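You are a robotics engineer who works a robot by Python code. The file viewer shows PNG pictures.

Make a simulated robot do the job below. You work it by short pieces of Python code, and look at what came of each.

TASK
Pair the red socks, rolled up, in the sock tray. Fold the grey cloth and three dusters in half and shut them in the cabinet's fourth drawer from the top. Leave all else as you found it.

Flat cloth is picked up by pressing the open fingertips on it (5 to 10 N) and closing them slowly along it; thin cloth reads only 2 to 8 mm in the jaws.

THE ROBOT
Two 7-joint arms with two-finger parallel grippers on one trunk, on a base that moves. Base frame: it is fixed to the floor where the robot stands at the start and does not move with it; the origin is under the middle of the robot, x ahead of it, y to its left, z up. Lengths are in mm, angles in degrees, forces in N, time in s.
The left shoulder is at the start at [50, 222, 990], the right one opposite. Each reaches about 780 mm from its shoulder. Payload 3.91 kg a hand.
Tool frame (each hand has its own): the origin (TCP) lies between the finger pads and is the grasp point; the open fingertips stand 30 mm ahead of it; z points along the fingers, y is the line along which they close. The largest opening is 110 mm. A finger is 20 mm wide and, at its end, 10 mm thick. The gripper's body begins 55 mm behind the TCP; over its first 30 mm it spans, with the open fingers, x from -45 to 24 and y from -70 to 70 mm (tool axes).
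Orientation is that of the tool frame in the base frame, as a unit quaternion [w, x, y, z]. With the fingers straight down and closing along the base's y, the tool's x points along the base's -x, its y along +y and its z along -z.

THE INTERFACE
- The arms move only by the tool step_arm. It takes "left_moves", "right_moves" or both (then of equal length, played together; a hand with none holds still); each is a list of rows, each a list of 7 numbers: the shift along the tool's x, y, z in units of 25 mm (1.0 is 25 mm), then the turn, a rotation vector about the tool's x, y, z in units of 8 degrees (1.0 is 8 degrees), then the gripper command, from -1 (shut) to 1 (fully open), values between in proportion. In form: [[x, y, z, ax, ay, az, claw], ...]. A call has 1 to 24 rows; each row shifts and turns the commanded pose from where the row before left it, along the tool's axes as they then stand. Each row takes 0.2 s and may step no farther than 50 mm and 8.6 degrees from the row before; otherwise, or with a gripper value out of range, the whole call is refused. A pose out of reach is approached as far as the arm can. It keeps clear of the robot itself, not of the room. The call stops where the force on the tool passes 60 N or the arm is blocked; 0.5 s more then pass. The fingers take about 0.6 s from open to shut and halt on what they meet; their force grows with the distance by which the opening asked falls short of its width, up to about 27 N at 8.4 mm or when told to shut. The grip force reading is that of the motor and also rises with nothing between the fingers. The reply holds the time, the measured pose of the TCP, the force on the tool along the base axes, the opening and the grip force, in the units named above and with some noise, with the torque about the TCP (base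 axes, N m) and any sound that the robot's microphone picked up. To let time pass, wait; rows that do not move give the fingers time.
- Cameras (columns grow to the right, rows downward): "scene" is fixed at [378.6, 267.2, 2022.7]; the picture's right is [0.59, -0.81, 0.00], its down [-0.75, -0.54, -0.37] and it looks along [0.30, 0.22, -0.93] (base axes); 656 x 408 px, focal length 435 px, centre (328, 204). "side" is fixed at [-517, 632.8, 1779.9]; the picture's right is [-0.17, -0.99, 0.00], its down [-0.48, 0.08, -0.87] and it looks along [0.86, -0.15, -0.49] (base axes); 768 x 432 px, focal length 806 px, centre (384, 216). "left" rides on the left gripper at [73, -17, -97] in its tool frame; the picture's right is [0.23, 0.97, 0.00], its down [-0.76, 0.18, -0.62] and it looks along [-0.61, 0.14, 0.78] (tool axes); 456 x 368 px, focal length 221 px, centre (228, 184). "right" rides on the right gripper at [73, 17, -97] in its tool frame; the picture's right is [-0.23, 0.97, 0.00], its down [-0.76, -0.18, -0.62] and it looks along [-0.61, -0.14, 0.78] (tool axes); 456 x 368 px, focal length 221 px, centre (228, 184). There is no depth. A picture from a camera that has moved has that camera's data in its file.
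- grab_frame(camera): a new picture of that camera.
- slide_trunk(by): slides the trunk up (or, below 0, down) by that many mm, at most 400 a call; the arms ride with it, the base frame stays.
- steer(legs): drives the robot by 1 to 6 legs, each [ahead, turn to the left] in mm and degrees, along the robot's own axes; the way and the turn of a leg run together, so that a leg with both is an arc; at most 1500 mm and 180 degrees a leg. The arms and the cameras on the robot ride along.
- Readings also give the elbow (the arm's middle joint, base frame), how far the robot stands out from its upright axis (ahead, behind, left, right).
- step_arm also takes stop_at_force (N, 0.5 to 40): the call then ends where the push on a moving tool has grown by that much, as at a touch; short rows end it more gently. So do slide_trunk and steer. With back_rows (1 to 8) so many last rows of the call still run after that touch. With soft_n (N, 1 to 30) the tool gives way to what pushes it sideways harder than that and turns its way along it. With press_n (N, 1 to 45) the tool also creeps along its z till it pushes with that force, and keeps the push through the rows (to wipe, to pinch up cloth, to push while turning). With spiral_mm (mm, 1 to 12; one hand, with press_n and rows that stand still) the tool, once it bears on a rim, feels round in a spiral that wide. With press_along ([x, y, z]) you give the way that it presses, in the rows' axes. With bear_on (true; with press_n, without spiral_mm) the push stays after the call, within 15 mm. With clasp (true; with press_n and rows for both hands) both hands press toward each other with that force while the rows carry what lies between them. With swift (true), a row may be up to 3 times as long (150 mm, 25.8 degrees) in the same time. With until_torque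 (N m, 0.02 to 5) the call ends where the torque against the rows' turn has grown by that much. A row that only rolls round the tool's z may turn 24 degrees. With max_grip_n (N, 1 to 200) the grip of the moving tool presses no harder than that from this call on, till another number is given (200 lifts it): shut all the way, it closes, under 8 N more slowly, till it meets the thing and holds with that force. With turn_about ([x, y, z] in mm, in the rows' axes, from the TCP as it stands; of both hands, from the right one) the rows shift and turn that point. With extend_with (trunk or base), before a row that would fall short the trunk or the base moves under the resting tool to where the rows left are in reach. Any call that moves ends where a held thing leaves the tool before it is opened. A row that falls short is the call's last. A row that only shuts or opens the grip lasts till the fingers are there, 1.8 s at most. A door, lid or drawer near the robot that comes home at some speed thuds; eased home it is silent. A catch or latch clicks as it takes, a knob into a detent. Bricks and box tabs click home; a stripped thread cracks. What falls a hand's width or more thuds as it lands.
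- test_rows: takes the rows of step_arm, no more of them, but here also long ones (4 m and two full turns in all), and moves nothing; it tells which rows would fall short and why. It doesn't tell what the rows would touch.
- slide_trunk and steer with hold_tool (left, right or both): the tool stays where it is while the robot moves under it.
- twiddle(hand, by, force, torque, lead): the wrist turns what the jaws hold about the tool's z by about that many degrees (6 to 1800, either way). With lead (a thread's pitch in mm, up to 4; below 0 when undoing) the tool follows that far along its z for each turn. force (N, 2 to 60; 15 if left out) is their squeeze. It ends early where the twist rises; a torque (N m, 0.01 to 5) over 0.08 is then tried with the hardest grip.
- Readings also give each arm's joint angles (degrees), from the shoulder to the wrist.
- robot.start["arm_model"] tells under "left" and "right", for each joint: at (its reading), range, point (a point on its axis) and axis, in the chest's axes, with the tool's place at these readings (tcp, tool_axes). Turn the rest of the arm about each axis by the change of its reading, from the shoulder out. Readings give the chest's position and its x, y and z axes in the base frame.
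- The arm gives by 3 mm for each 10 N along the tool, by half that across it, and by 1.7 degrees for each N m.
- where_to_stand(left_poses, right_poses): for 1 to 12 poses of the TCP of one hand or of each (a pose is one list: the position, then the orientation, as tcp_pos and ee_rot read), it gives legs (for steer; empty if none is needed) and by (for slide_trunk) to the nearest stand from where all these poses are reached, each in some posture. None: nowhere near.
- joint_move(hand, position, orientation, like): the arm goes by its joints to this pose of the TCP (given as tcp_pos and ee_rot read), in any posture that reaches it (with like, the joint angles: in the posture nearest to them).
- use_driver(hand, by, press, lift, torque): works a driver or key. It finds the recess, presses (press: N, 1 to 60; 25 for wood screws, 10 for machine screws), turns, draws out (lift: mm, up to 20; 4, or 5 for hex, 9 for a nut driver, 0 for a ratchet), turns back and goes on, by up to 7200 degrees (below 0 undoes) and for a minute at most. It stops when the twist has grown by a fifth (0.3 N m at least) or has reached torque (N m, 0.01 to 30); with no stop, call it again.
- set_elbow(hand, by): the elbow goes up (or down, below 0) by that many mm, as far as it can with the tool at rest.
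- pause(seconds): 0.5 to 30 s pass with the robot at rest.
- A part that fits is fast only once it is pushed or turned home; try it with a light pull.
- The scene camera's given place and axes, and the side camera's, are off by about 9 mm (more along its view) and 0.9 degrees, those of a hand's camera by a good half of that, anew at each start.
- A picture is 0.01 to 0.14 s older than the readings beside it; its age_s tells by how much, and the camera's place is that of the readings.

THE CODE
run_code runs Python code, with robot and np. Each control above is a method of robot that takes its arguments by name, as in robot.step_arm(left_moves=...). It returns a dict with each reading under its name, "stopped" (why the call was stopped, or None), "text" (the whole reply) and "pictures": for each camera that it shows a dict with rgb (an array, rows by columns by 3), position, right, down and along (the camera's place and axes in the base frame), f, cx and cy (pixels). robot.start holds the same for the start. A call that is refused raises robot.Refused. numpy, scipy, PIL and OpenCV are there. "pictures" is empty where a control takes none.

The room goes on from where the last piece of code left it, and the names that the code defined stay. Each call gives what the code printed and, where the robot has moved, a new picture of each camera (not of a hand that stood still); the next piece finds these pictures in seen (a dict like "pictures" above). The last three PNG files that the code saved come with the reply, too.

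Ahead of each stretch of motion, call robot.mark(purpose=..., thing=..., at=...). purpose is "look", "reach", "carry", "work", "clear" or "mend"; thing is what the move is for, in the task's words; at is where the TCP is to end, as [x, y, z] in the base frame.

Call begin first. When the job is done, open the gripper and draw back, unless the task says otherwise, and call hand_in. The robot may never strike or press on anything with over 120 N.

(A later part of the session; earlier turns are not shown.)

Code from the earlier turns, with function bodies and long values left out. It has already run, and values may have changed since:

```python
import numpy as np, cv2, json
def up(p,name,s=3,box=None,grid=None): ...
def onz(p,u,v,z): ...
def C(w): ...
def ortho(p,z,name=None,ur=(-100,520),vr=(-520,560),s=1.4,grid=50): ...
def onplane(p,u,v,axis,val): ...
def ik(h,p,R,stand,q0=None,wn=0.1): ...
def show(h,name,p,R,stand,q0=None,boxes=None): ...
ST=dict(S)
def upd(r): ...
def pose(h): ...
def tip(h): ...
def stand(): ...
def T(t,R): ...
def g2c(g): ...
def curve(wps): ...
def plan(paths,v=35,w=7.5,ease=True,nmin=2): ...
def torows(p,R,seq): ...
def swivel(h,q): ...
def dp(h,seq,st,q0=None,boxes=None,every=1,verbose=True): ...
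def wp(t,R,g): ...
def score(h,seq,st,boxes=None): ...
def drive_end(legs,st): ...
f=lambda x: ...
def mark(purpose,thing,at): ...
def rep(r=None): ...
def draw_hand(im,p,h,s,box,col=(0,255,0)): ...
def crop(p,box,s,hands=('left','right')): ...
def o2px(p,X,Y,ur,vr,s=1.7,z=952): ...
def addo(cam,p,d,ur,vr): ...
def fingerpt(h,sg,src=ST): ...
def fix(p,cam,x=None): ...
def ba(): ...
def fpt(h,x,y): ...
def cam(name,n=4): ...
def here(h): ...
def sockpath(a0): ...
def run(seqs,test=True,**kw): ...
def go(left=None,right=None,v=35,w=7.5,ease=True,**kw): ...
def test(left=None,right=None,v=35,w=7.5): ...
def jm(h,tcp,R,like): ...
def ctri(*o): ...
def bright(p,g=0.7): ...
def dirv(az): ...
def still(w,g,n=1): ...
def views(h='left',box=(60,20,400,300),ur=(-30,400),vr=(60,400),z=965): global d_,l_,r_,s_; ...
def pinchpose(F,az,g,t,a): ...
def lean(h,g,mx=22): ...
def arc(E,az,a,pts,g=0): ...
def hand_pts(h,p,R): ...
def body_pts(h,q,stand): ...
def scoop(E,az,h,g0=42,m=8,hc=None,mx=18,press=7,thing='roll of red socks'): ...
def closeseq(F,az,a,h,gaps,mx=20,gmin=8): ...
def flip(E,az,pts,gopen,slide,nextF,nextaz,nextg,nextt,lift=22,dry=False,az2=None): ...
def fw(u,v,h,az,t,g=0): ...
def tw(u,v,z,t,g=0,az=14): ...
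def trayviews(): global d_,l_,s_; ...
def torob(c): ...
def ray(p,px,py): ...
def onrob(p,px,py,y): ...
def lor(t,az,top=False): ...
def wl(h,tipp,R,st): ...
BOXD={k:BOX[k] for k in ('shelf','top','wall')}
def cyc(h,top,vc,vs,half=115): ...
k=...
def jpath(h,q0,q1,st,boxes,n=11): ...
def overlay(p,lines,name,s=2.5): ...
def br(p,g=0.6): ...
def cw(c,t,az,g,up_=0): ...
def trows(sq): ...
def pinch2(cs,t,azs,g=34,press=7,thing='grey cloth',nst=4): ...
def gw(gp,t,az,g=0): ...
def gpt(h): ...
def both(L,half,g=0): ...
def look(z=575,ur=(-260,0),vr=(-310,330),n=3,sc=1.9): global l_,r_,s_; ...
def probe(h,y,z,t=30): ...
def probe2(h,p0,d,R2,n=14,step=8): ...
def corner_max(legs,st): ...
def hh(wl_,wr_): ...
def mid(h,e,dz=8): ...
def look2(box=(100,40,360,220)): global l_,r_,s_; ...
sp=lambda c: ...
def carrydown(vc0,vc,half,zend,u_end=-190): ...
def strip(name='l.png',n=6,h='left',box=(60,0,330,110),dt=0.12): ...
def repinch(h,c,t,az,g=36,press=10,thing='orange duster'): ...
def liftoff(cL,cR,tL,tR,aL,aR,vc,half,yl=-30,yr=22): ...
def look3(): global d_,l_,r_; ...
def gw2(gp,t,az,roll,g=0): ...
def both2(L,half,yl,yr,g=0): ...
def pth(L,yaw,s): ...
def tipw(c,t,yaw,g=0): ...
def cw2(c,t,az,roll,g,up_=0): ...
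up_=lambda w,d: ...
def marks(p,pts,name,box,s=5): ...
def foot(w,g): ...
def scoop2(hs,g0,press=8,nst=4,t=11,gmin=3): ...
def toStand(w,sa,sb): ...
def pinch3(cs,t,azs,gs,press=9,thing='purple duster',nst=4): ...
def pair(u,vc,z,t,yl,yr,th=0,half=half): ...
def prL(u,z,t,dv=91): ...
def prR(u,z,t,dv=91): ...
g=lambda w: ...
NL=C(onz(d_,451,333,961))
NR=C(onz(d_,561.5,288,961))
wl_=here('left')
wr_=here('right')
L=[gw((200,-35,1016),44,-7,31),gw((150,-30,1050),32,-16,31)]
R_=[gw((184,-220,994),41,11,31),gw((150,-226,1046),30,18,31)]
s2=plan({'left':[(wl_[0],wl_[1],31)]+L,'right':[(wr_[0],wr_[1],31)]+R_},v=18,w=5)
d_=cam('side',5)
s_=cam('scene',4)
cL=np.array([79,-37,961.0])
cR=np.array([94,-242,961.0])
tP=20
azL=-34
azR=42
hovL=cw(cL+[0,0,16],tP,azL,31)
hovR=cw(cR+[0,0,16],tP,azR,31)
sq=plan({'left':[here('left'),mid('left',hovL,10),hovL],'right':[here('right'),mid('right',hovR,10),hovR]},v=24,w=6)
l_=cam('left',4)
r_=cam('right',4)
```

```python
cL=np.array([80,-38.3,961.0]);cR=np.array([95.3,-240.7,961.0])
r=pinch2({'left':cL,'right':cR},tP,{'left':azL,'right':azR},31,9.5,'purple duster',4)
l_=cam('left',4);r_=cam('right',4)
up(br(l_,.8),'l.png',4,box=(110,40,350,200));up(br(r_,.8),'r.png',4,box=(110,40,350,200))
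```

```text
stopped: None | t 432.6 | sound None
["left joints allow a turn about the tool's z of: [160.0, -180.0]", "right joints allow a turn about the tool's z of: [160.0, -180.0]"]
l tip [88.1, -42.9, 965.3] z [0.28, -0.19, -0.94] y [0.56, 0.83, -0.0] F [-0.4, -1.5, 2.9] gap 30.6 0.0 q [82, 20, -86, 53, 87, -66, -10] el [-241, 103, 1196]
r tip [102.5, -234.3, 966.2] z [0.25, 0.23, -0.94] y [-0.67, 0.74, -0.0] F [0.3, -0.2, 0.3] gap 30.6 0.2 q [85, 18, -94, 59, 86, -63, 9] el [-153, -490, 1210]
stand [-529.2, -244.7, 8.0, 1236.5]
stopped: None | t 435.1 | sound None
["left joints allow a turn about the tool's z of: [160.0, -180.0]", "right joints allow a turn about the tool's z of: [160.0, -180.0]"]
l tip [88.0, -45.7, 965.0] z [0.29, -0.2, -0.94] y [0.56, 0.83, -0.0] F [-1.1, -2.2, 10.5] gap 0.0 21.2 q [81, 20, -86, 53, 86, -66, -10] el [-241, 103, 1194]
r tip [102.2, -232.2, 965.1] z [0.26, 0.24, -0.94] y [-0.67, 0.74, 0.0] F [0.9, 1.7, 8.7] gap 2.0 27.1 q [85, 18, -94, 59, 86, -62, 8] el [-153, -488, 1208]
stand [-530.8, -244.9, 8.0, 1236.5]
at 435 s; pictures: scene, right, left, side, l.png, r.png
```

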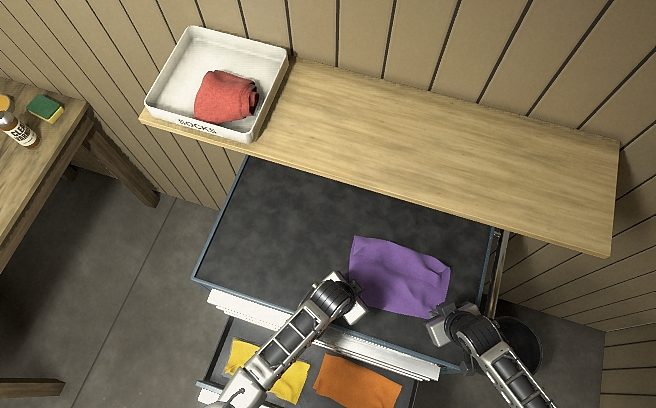

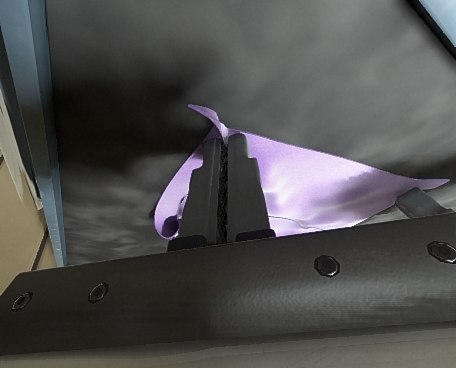

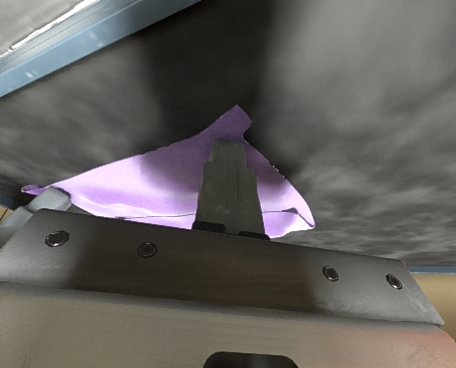

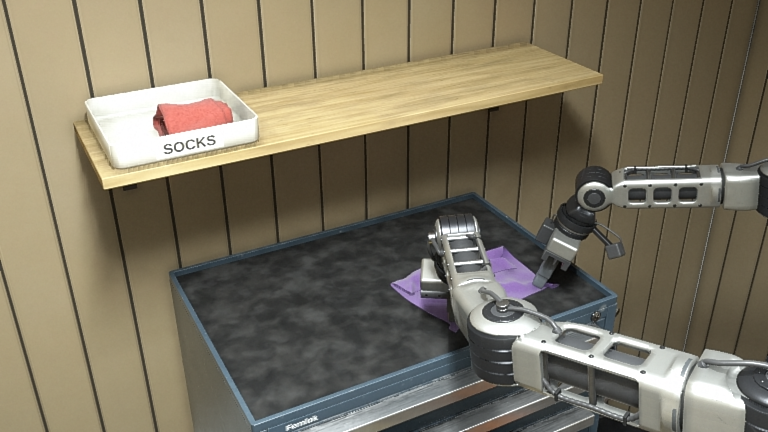

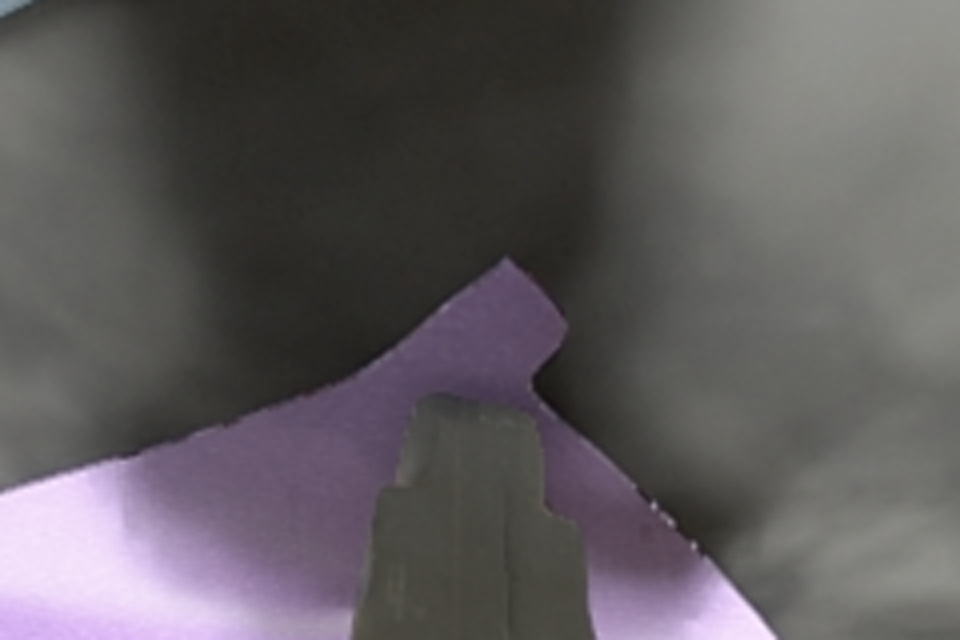

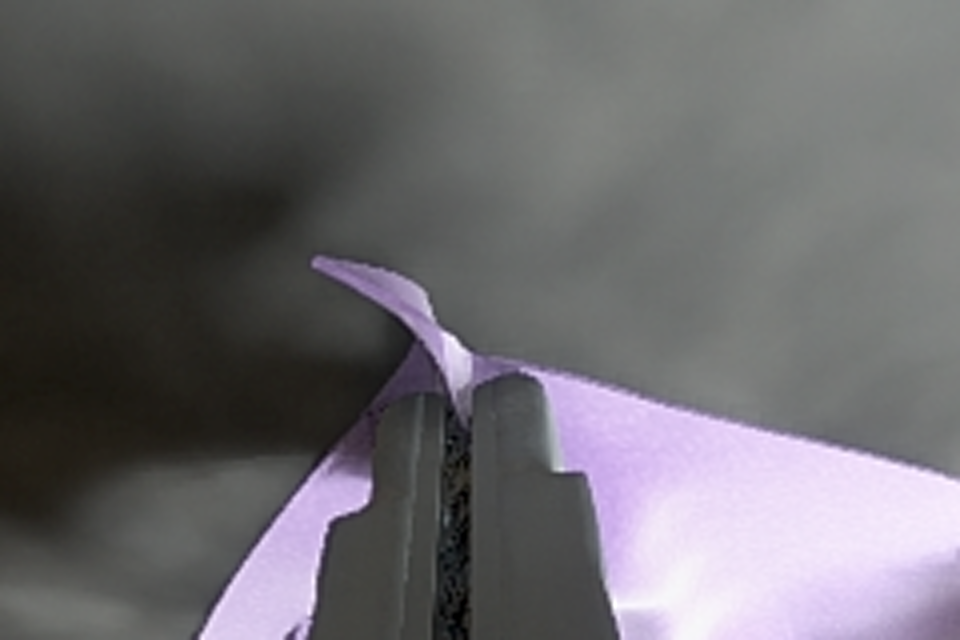

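```python
print([C(onz(l_,*p,961.5)).round().tolist() for p in [(236.5,104),(252,121),(243,136),(270,160),(200,132),(160,149)]])
w=here('left');E=cw(cL+[1,-2,6],tP,azL,31)
mark('mend','purple duster',E[0])
r=run({'left':[(w[0]+[0,0,5],w[1],0),(E[0],E[1],31),(E[0],E[1],31)]})
l_=cam('left',6)
marks(l_,foot(cw(cL+[1,-2,0],tP,azL,31),31),'l.png',(110,40,350,200),4)
ortho(br(l_,.8),961.5,'o.png',(30,150),(-120,20),6,grid=10)
```

```text
[[56.0, -28.0, 962.0], [69.0, -24.0, 962.0], [79.0, -32.0, 962.0], [107.0, -22.0, 962.0], [68.0, -56.0, 962.0], [74.0, -91.0, 962.0]]
stopped: None | t 436.8 | sound None
["left joints allow a turn about the tool's z of: [160.0, -180.0]"]
l tip [89.6, -42.9, 965.1] z [0.28, -0.18, -0.94] y [0.56, 0.83, 0.01] F [-1.7, 0.9, 2.8] gap 30.9 0.1 q [81, 19, -86, 52, 86, -66, -10] el [-240, 100, 1195]
r tip [102.5, -232.4, 965.1] z [0.26, 0.23, -0.94] y [-0.67, 0.74, 0.0] F [-0.3, 0.7, 9.8] gap 2.0 27.0 q [85, 18, -94, 59, 86, -63, 8] el [-153, -488, 1208]
stand [-530.3, -244.7, 8.0, 1236.5]
at 437 s; pictures: scene, left, side, l.png, o.png
```

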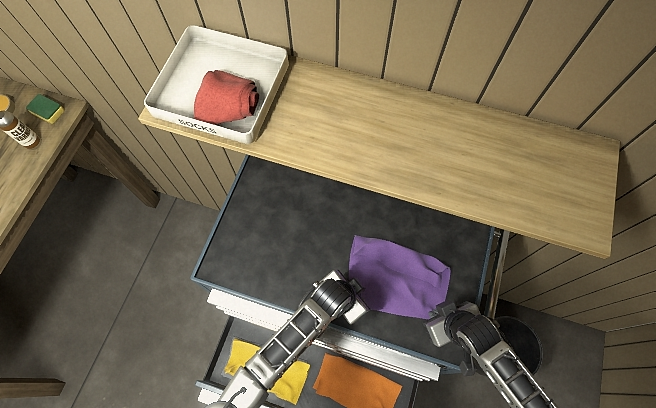

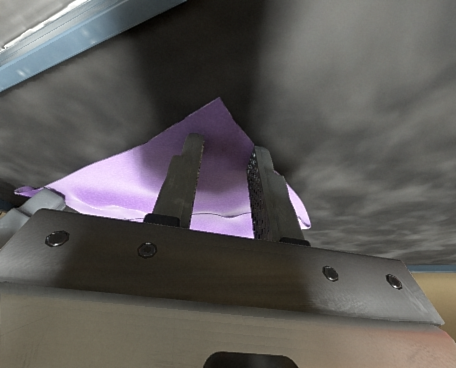

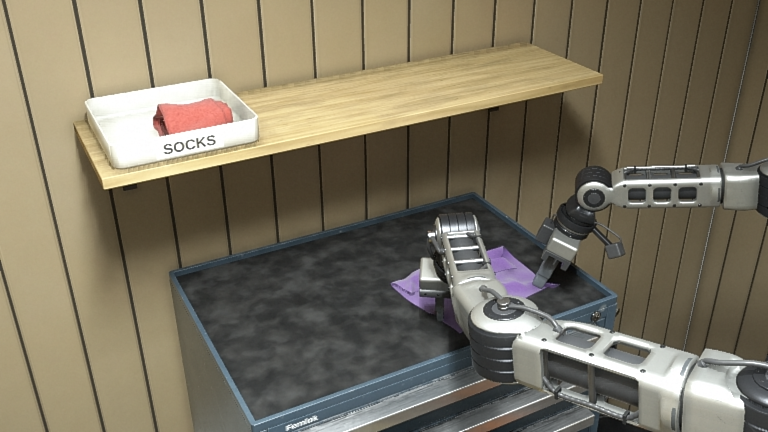

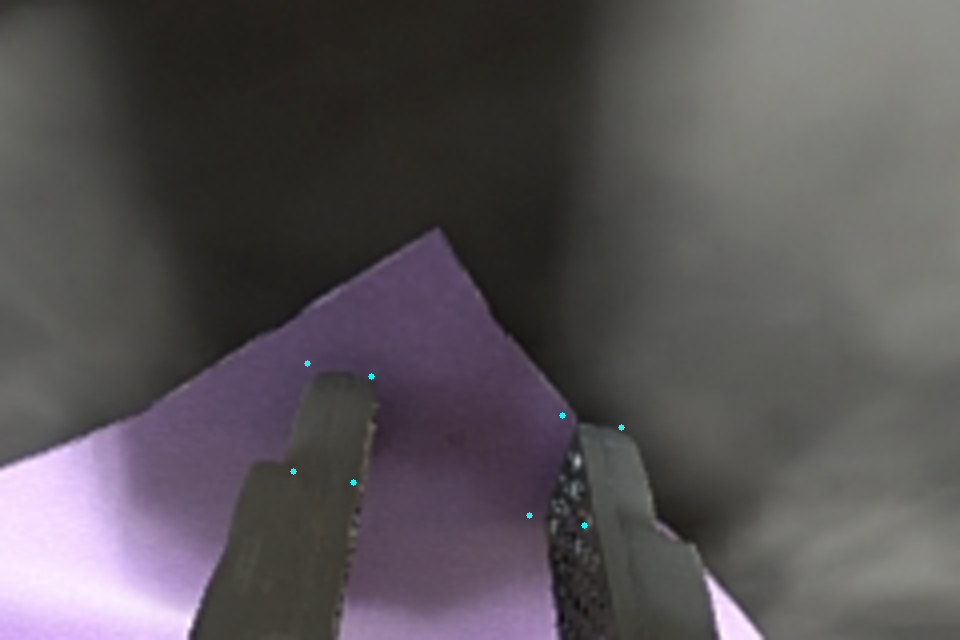

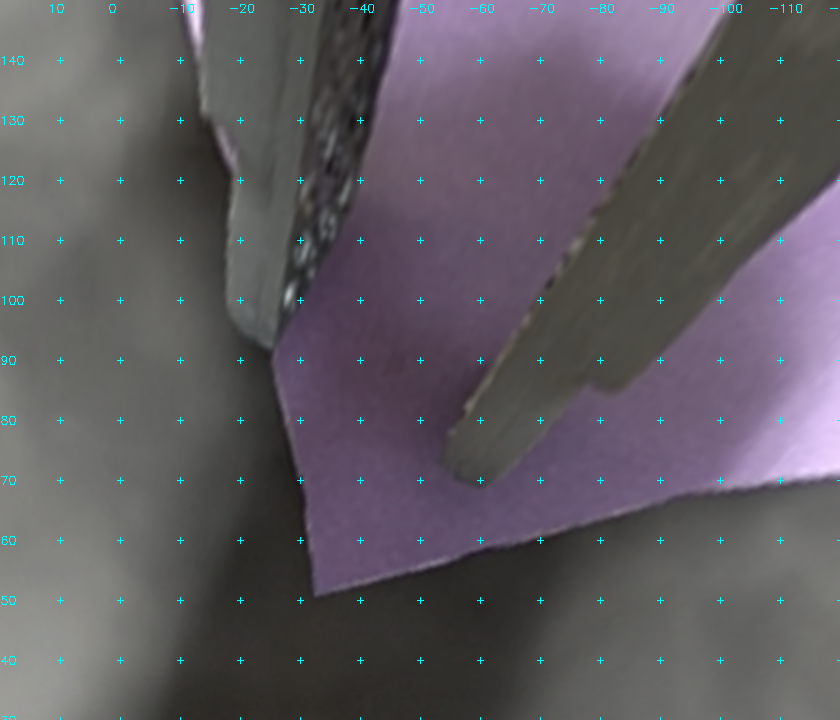

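```python
cL=np.array([76,-48.5,961.0]);E=cw(cL,tP,azL,31,0.8);w=here('left')
mark('mend','purple duster',E[0])
r=run({'left':[(w[0]+[0,0,4],w[1],31),(E[0]+[0,0,4],E[1],31),(E[0]+[0,0,2],E[1],31),E]})
r=scoop2(['left'],31,press=10.5,nst=4,t=tP)
l_=cam('left',6);up(br(l_,.8),'l.png',4,box=(110,40,350,200))
```

```text
stopped: None | t 438.0 | sound None
["left joints allow a turn about the tool's z of: [160.0, -180.0]"]
l tip [83.5, -53.9, 965.2] z [0.28, -0.19, -0.94] y [0.56, 0.83, -0.01] F [-0.3, -0.1, 3.8] gap 30.9 0.1 q [81, 20, -86, 55, 85, -67, -7] el [-240, 103, 1194]
r tip [102.5, -232.4, 965.1] z [0.26, 0.23, -0.94] y [-0.67, 0.74, 0.0] F [-0.5, 0.5, 10.1] gap 2.0 27.4 q [85, 18, -94, 59, 86, -63, 8] el [-153, -488, 1208]
stand [-530.3, -244.6, 8.0, 1236.5]
stopped: None | t 440.1 | sound None
["left joints allow a turn about the tool's z of: [160.0, -180.0]"]
l tip [76.8, -65.0, 964.7] z [0.29, -0.19, -0.94] y [0.55, 0.83, 0.01] F [2.2, 0.3, 10.7] gap 2.7 5.1 q [81, 20, -86, 59, 83, -66, -3] el [-243, 106, 1193]
r tip [102.4, -232.4, 965.1] z [0.26, 0.23, -0.94] y [-0.67, 0.74, 0.0] F [0.4, 0.7, 9.5] gap 2.0 26.9 q [85, 18, -94, 59, 86, -62, 8] el [-153, -488, 1208]
stand [-530.7, -244.7, 8.0, 1236.5]
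at 440 s; pictures: scene, left, side, l.png
```

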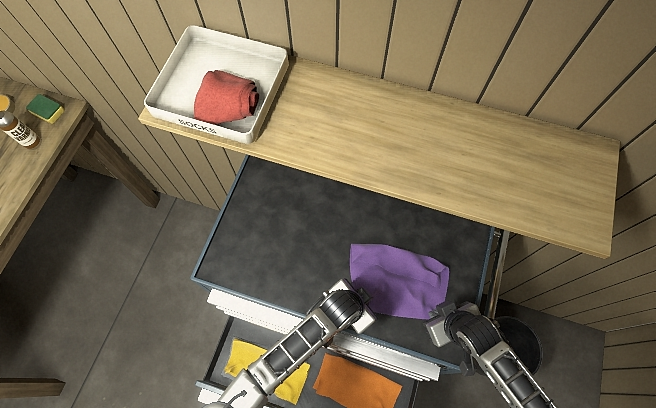

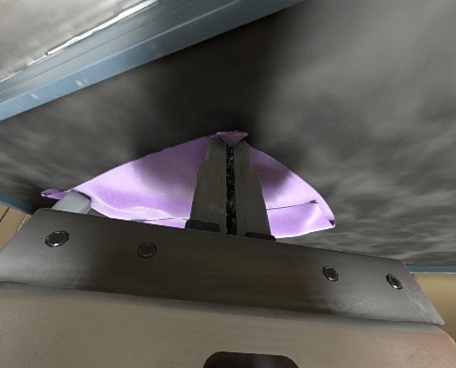

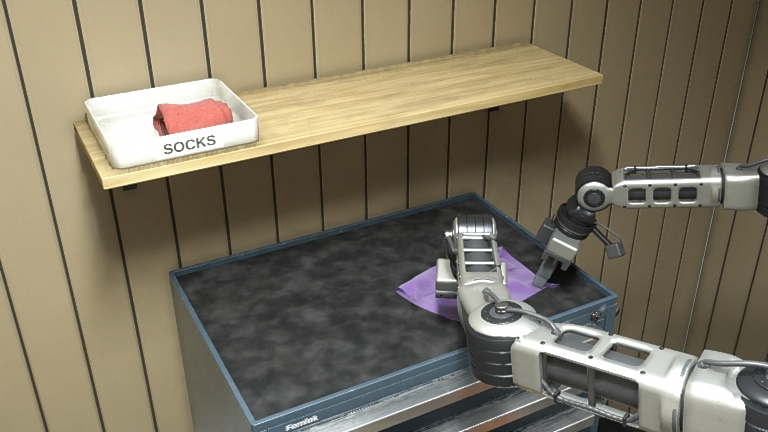

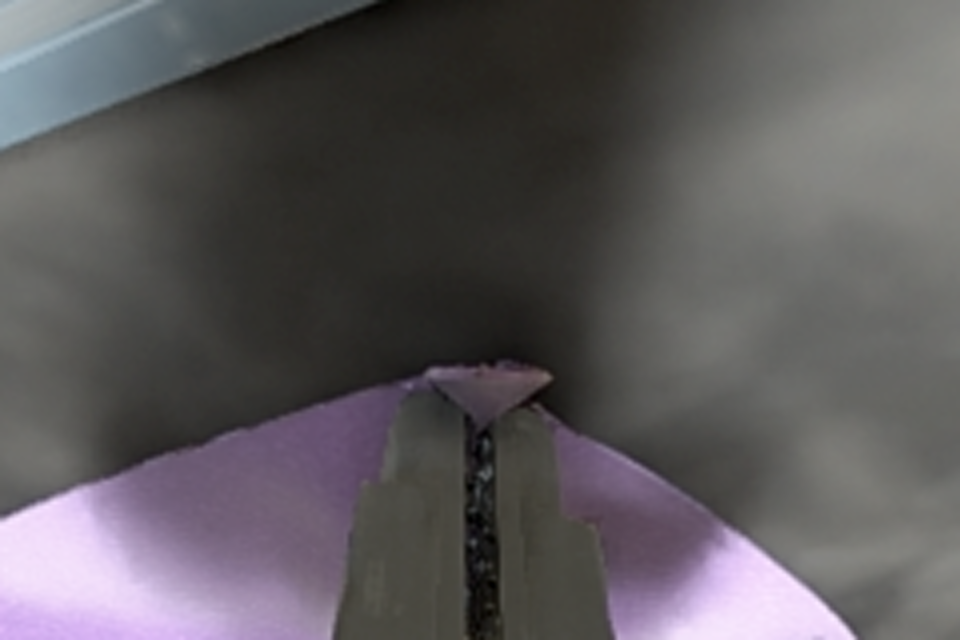

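```python
gL=gpt('left');gR=gpt('right');print(gL,gR,np.linalg.norm(gL-gR))
vc=-131;hf=90
L0=gw(gL+[0,0,7],tP,azL);R0=gw(gR+[0,0,7],tP,azR)
L=[gw((76,-54,1030),22,-28),gw((66,-47,1130),27,-20),gw((8,-43,1205),31,-14),gw((-95,vc+hf,1175),28,-11),gw((-160,vc+hf,1010),21,-10),gw((-184,vc+hf,852),17,-10)]
R_=[gw((92,-233,1030),22,35),gw((72,-227,1130),27,26),gw((8,-223,1205),31,19),gw((-95,vc-hf,1175),28,15),gw((-160,vc-hf,1010),21,13),gw((-184,vc-hf,852),17,12)]
s2=plan({'left':[L0]+L,'right':[R0]+R_},v=30,w=6)
sq={'left':[L0]*2+s2['left'],'right':[R0]*2+s2['right']}
trows(sq)
for h in sq: dp(h,sq[h],stand(),np.array(ST[h+'_joint angles']),BOXD,every=30)
print([hh(a,b) for a,b in zip(sq['left'],sq['right'])])
print([round(np.linalg.norm(g(a)-g(b))) for a,b in zip(sq['left'],sq['right'])])
k=int(np.argmax([w[0][2] for w in sq['left']]))+1
mark('carry','purple duster',L[-1][0])
r=run({h:sq[h][:k] for h in sq})
d_=cam('side',3);l_=cam('left',3);r_=cam('right',3)
up(br(d_,.7),'d.png',4,box=(400,100,720,340),grid=20)
```

```text
[ 70.54142049 -60.87129108 961.98175673] [  96.84316944 -237.48414023  962.2875772 ] 178.56084119220816
27 rows: every row is in reach
Traceback (most recent call last):
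  File "code184", line 9, in <module>
    for h in sq: dp(h,sq[h],stand(),np.array(ST[h+'_joint angles']),BOXD,every=30)
                 ~~^^^^^^^^^^^^^^^^^^^^^^^^^^^^^^^^^^^^^^^^^^^^^^^^^^^^^^^^^^^^^^^
  File "code8", line 52, in dp
    Q=ikall(h,p,R,st,step=6)
  File "code7", line 17, in ikall
    Rw=(Rs*Rot.from_matrix(R4)).inv()*Rot.from_matrix(Rt@R0.T);f=Rw.as_euler('ZYZ',degrees=True)
                                                         ^^^^
AttributeError: 'tuple' object has no attribute 'T'
at 440 s; pictures: scene, side
```

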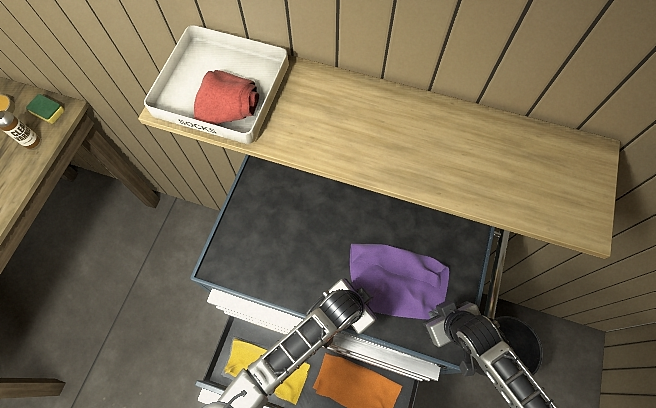

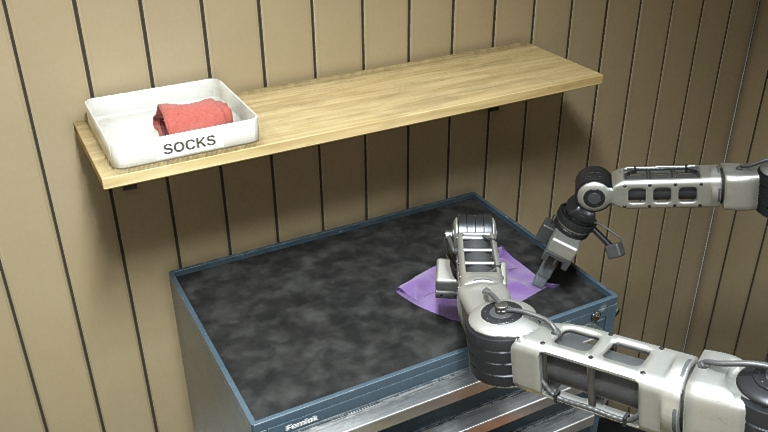

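```python
R0=np.diag([-1,1,-1.])
for h in sq: dp(h,sq[h],stand(),np.array(ST[h+'_joint angles']),BOXD,every=30)
print([hh(a,b) for a,b in zip(sq['left'],sq['right'])])
print([round(np.linalg.norm(g(a)-g(b))) for a,b in zip(sq['left'],sq['right'])])
mark('carry','purple duster',L[-1][0])
r=run(sq)
s_=cam('scene',4);l_=cam('left',6);r_=cam('right',6)
up(br(l_,.7),'l.png',3,box=(0,0,456,220),grid=20);up(br(r_,.7),'r.png',3,box=(0,0,456,220),grid=20);print(gpt('left'),gpt('right'))
```

```text
0 [68, -59, 1000] [81, 20, -85, 59, 84, -67, -4] sw 85 {}
26 [-185, -41, 883] [50, 50, -81, 121, 42, -75, 56] sw 78 {}
max joint step 8.0 min clear {'shelf': (133, 7), 'top': (74, 0), 'wall': (343, 0), 'handles': (114, 26), 'blue': (449, 26), 'dfront': (275, 26), 'dL': (399, 26), 'dR': (341, 26), 'dfloor': (356, 26)}
0 [95, -239, 1000] [84, 18, -90, 59, 83, -65, 8] sw 89 {}
26 [-185, -221, 883] [60, 22, -96, 114, 41, -87, 91] sw 75 {}
max joint step 7.0 min clear {'shelf': (120, 6), 'top': (74, 0), 'wall': (311, 0), 'handles': (112, 26), 'blue': (224, 26), 'dfront': (275, 26), 'dL': (551, 26), 'dR': (288, 26), 'dfloor': (356, 26)}
[44, 44, 43, 43, 43, 43, 44, 45, 45, 46, 46, 45, 44, 42, 41, 40, 39, 38, 37, 36, 36, 35, 34, 34, 33, 33, 33]
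[179, 179, 179, 180, 180, 180, 180, 180, 180, 180, 180, 180, 180, 180, 180, 180, 180, 180, 180, 180, 180, 180, 180, 180, 180, 180, 180]
stopped: None | t 447.8 | sound None
["left joints allow a turn about the tool's z of: [260.0, -180.0]", "right joints allow a turn about the tool's z of: [130.0, -300.0]"]
l tip [-174.5, -41.6, 853.0] z [0.3, -0.05, -0.95] y [0.17, 0.98, 0.0] F [-0.2, -0.5, 2.8] gap 2.7 4.0 q [69, 49, -104, 121, 45, -65, 66] el [-348, 219, 1156]
r tip [-177.4, -218.2, 853.9] z [0.28, 0.06, -0.96] y [-0.21, 0.98, 0.0] F [1.4, -0.0, 2.4] gap 2.0 27.1 q [80, 16, -116, 114, 51, -72, 106] el [-158, -485, 1178]
stand [-529.2, -244.6, 8.0, 1236.6]
[-182.02519219  -40.257902    850.58146684] [-184.93438901 -219.82700644  851.56933215]
at 448 s; pictures: scene, right, left, side, l.png, r.png
```

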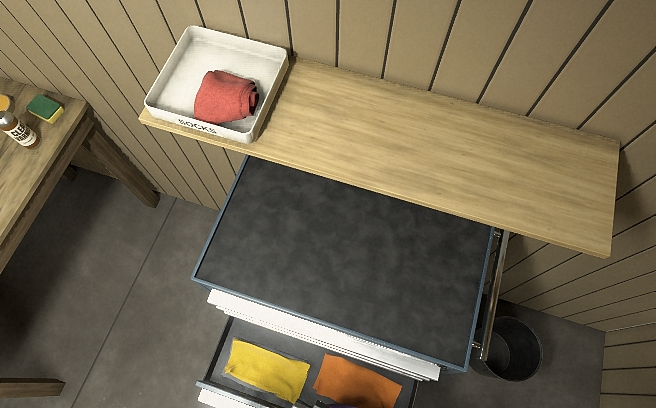

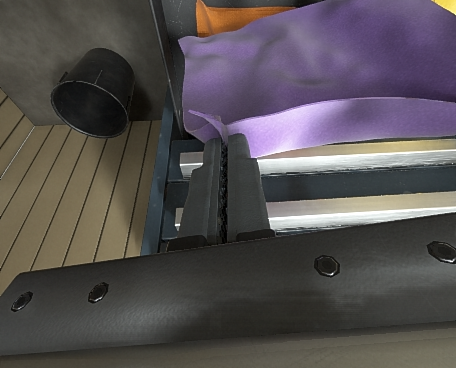

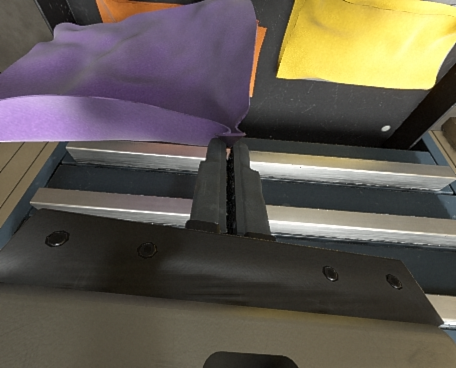

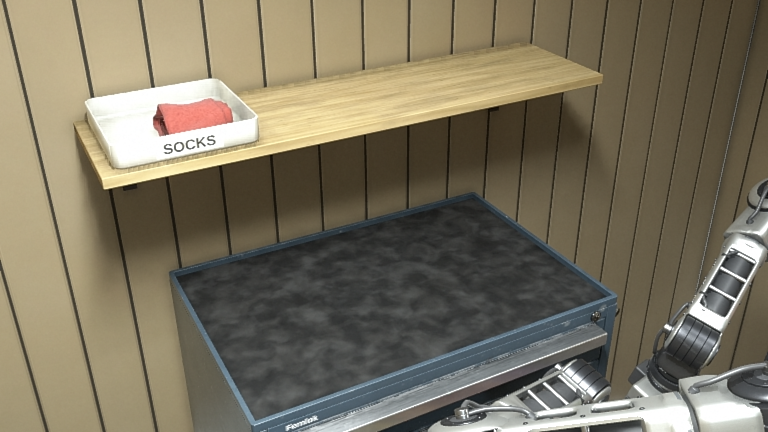

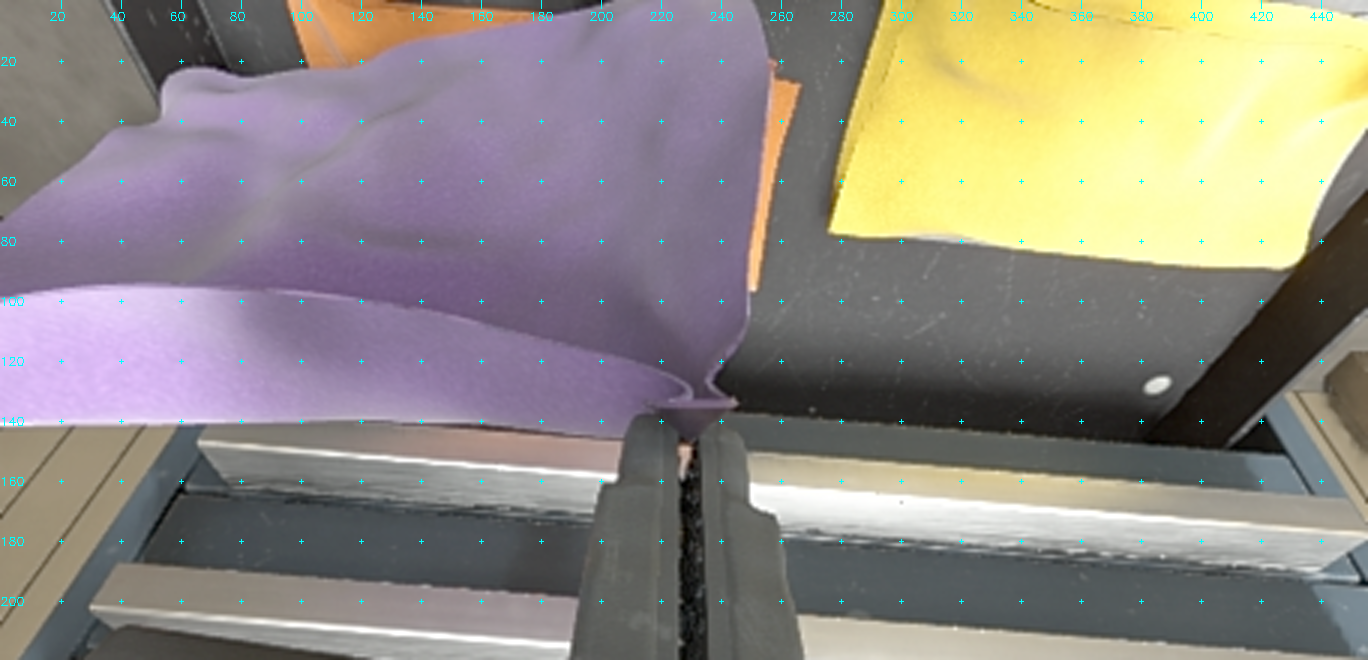

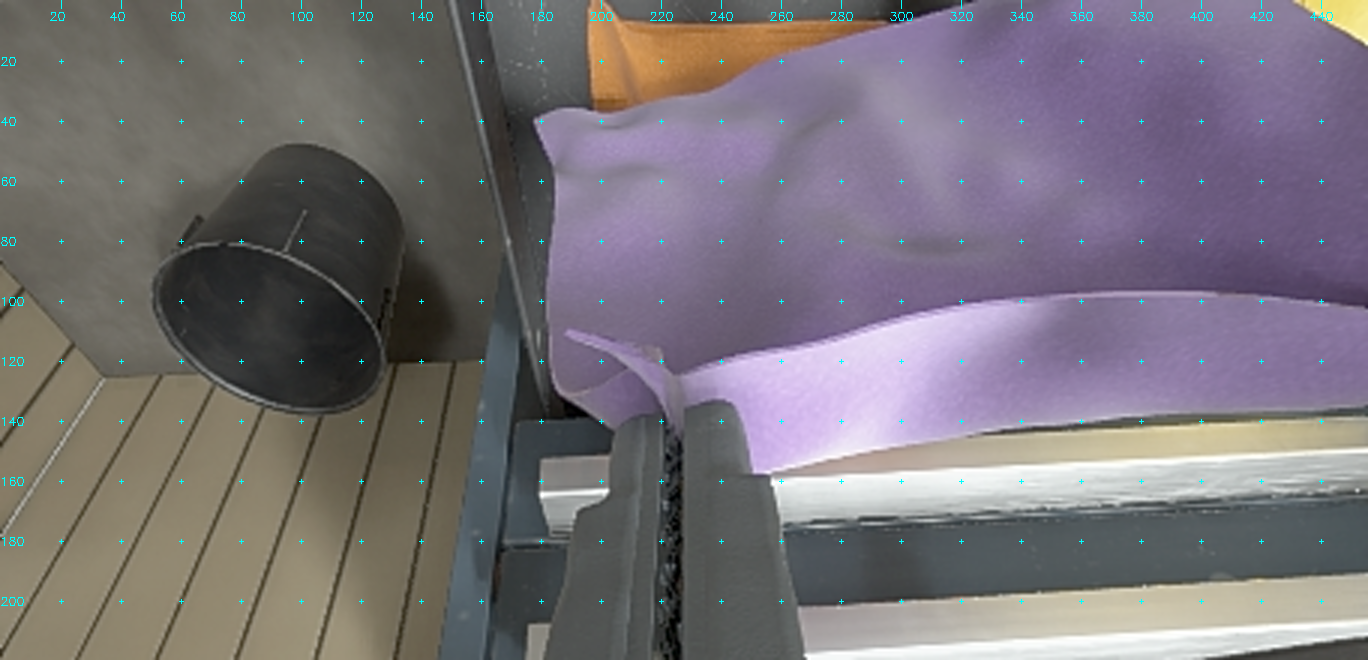

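```python
l_=cam('left',12);r_=cam('right',12)
for a in [(58,23),(54,28),(66,22),(53,39)]: print(a,ctri((r_,178,39),(l_,*a)))
for z in (630,650,670): print(z,'RB',C(onz(r_,178,39,z)).round(),'l',C(onz(l_,58,23,z)).round(),'LB?',C(onz(l_,248,-2,z)).round(),'mid',C(onz(l_,150,10,z)).round(),C(onz(r_,290,11,z)).round())
up(br(l_,.8),'l.png',7,box=(20,0,180,100),grid=10);up(br(r_,.8),'r.png',7,box=(160,0,320,100),grid=10)
```

```text
(58, 23) (array([-158., -265.,  646.]), [1.0, 1.0])
(54, 28) (array([-161., -263.,  659.]), [1.6, 1.6])
(66, 22) (array([-152., -268.,  627.]), [1.8, 1.8])
(53, 39) (array([-160., -261.,  672.]), [7.0, 7.0])
630 RB [-151. -267.  630.] l [-153. -277.  630.] LB? [-194.  -33.  630.] mid [-175. -151.  630.] [-177. -129.  630.]
650 RB [-159. -265.  650.] l [-161. -262.  650.] LB? [-200.  -33.  650.] mid [-182. -144.  650.] [-183. -135.  650.]
670 RB [-167. -262.  670.] l [-169. -247.  670.] LB? [-205.  -34.  670.] mid [-189. -137.  670.] [-189. -141.  670.]
at 448 s; pictures: l.png, r.png
```

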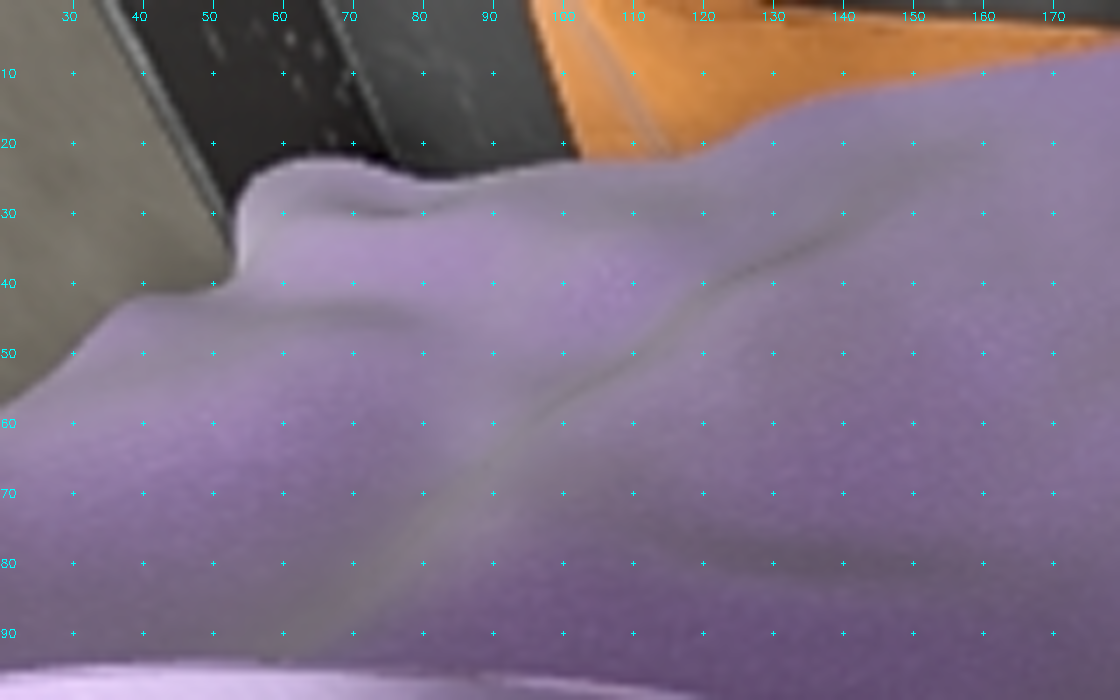

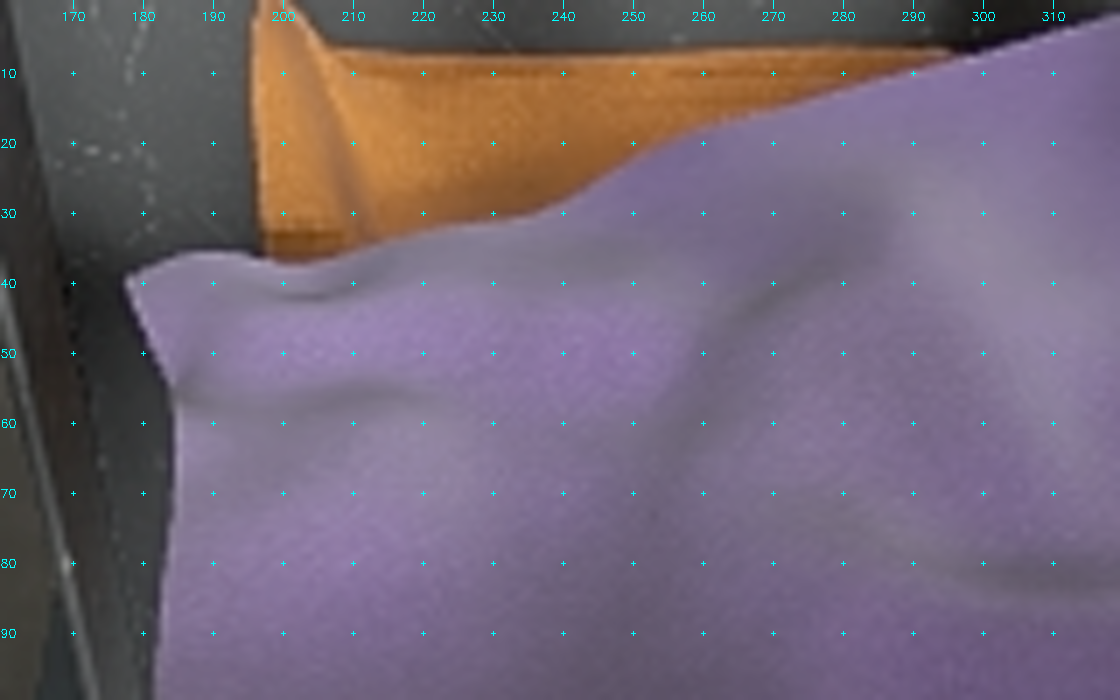

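```python
L=[gw((-162,-32,798),16,-2)];R_=[gw((-192,-209,790),16,19)]
sq=plan({'left':[here('left')]+L,'right':[here('right')]+R_},v=16,w=5)
print([hh(a,b) for a,b in zip(sq['left'],sq['right'])])
mark('work','purple duster',L[-1][0])
r=run(sq)
s_=cam('scene',4);l_=cam('left',8);r_=cam('right',8)
up(br(l_,.7),'l.png',4,box=(0,0,340,180),grid=20);up(br(r_,.7),'r.png',4,box=(116,0,456,180),grid=20);print(gpt('left'),gpt('right'))
up(br(s_,.7),'s.png',8,box=(290,340,430,408),grid=10)
```

```text
[34, 37, 34, 35, 37]
stopped: None | t 449.9 | sound None
["left joints allow a turn about the tool's z of: [270.0, -170.0]", "right joints allow a turn about the tool's z of: [130.0, -300.0]"]
l tip [-154.4, -32.7, 801.0] z [0.27, -0.01, -0.96] y [0.03, 1.0, 0.0] F [-1.5, -0.6, 2.8] gap 2.7 4.8 q [63, 44, -103, 109, 43, -62, 70] el [-339, 202, 1129]
r tip [-184.5, -206.3, 793.1] z [0.26, 0.09, -0.96] y [-0.32, 0.95, 0.0] F [0.9, -0.2, 1.6] gap 2.0 26.8 q [74, 12, -121, 105, 45, -65, 101] el [-165, -467, 1145]
stand [-529.1, -244.6, 8.0, 1236.4]
[-162.08664905  -32.48063516  798.75628596] [-191.79375053 -208.73511018  790.85744804]
at 450 s; pictures: scene, right, left, side, l.png, r.png, s.png
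```

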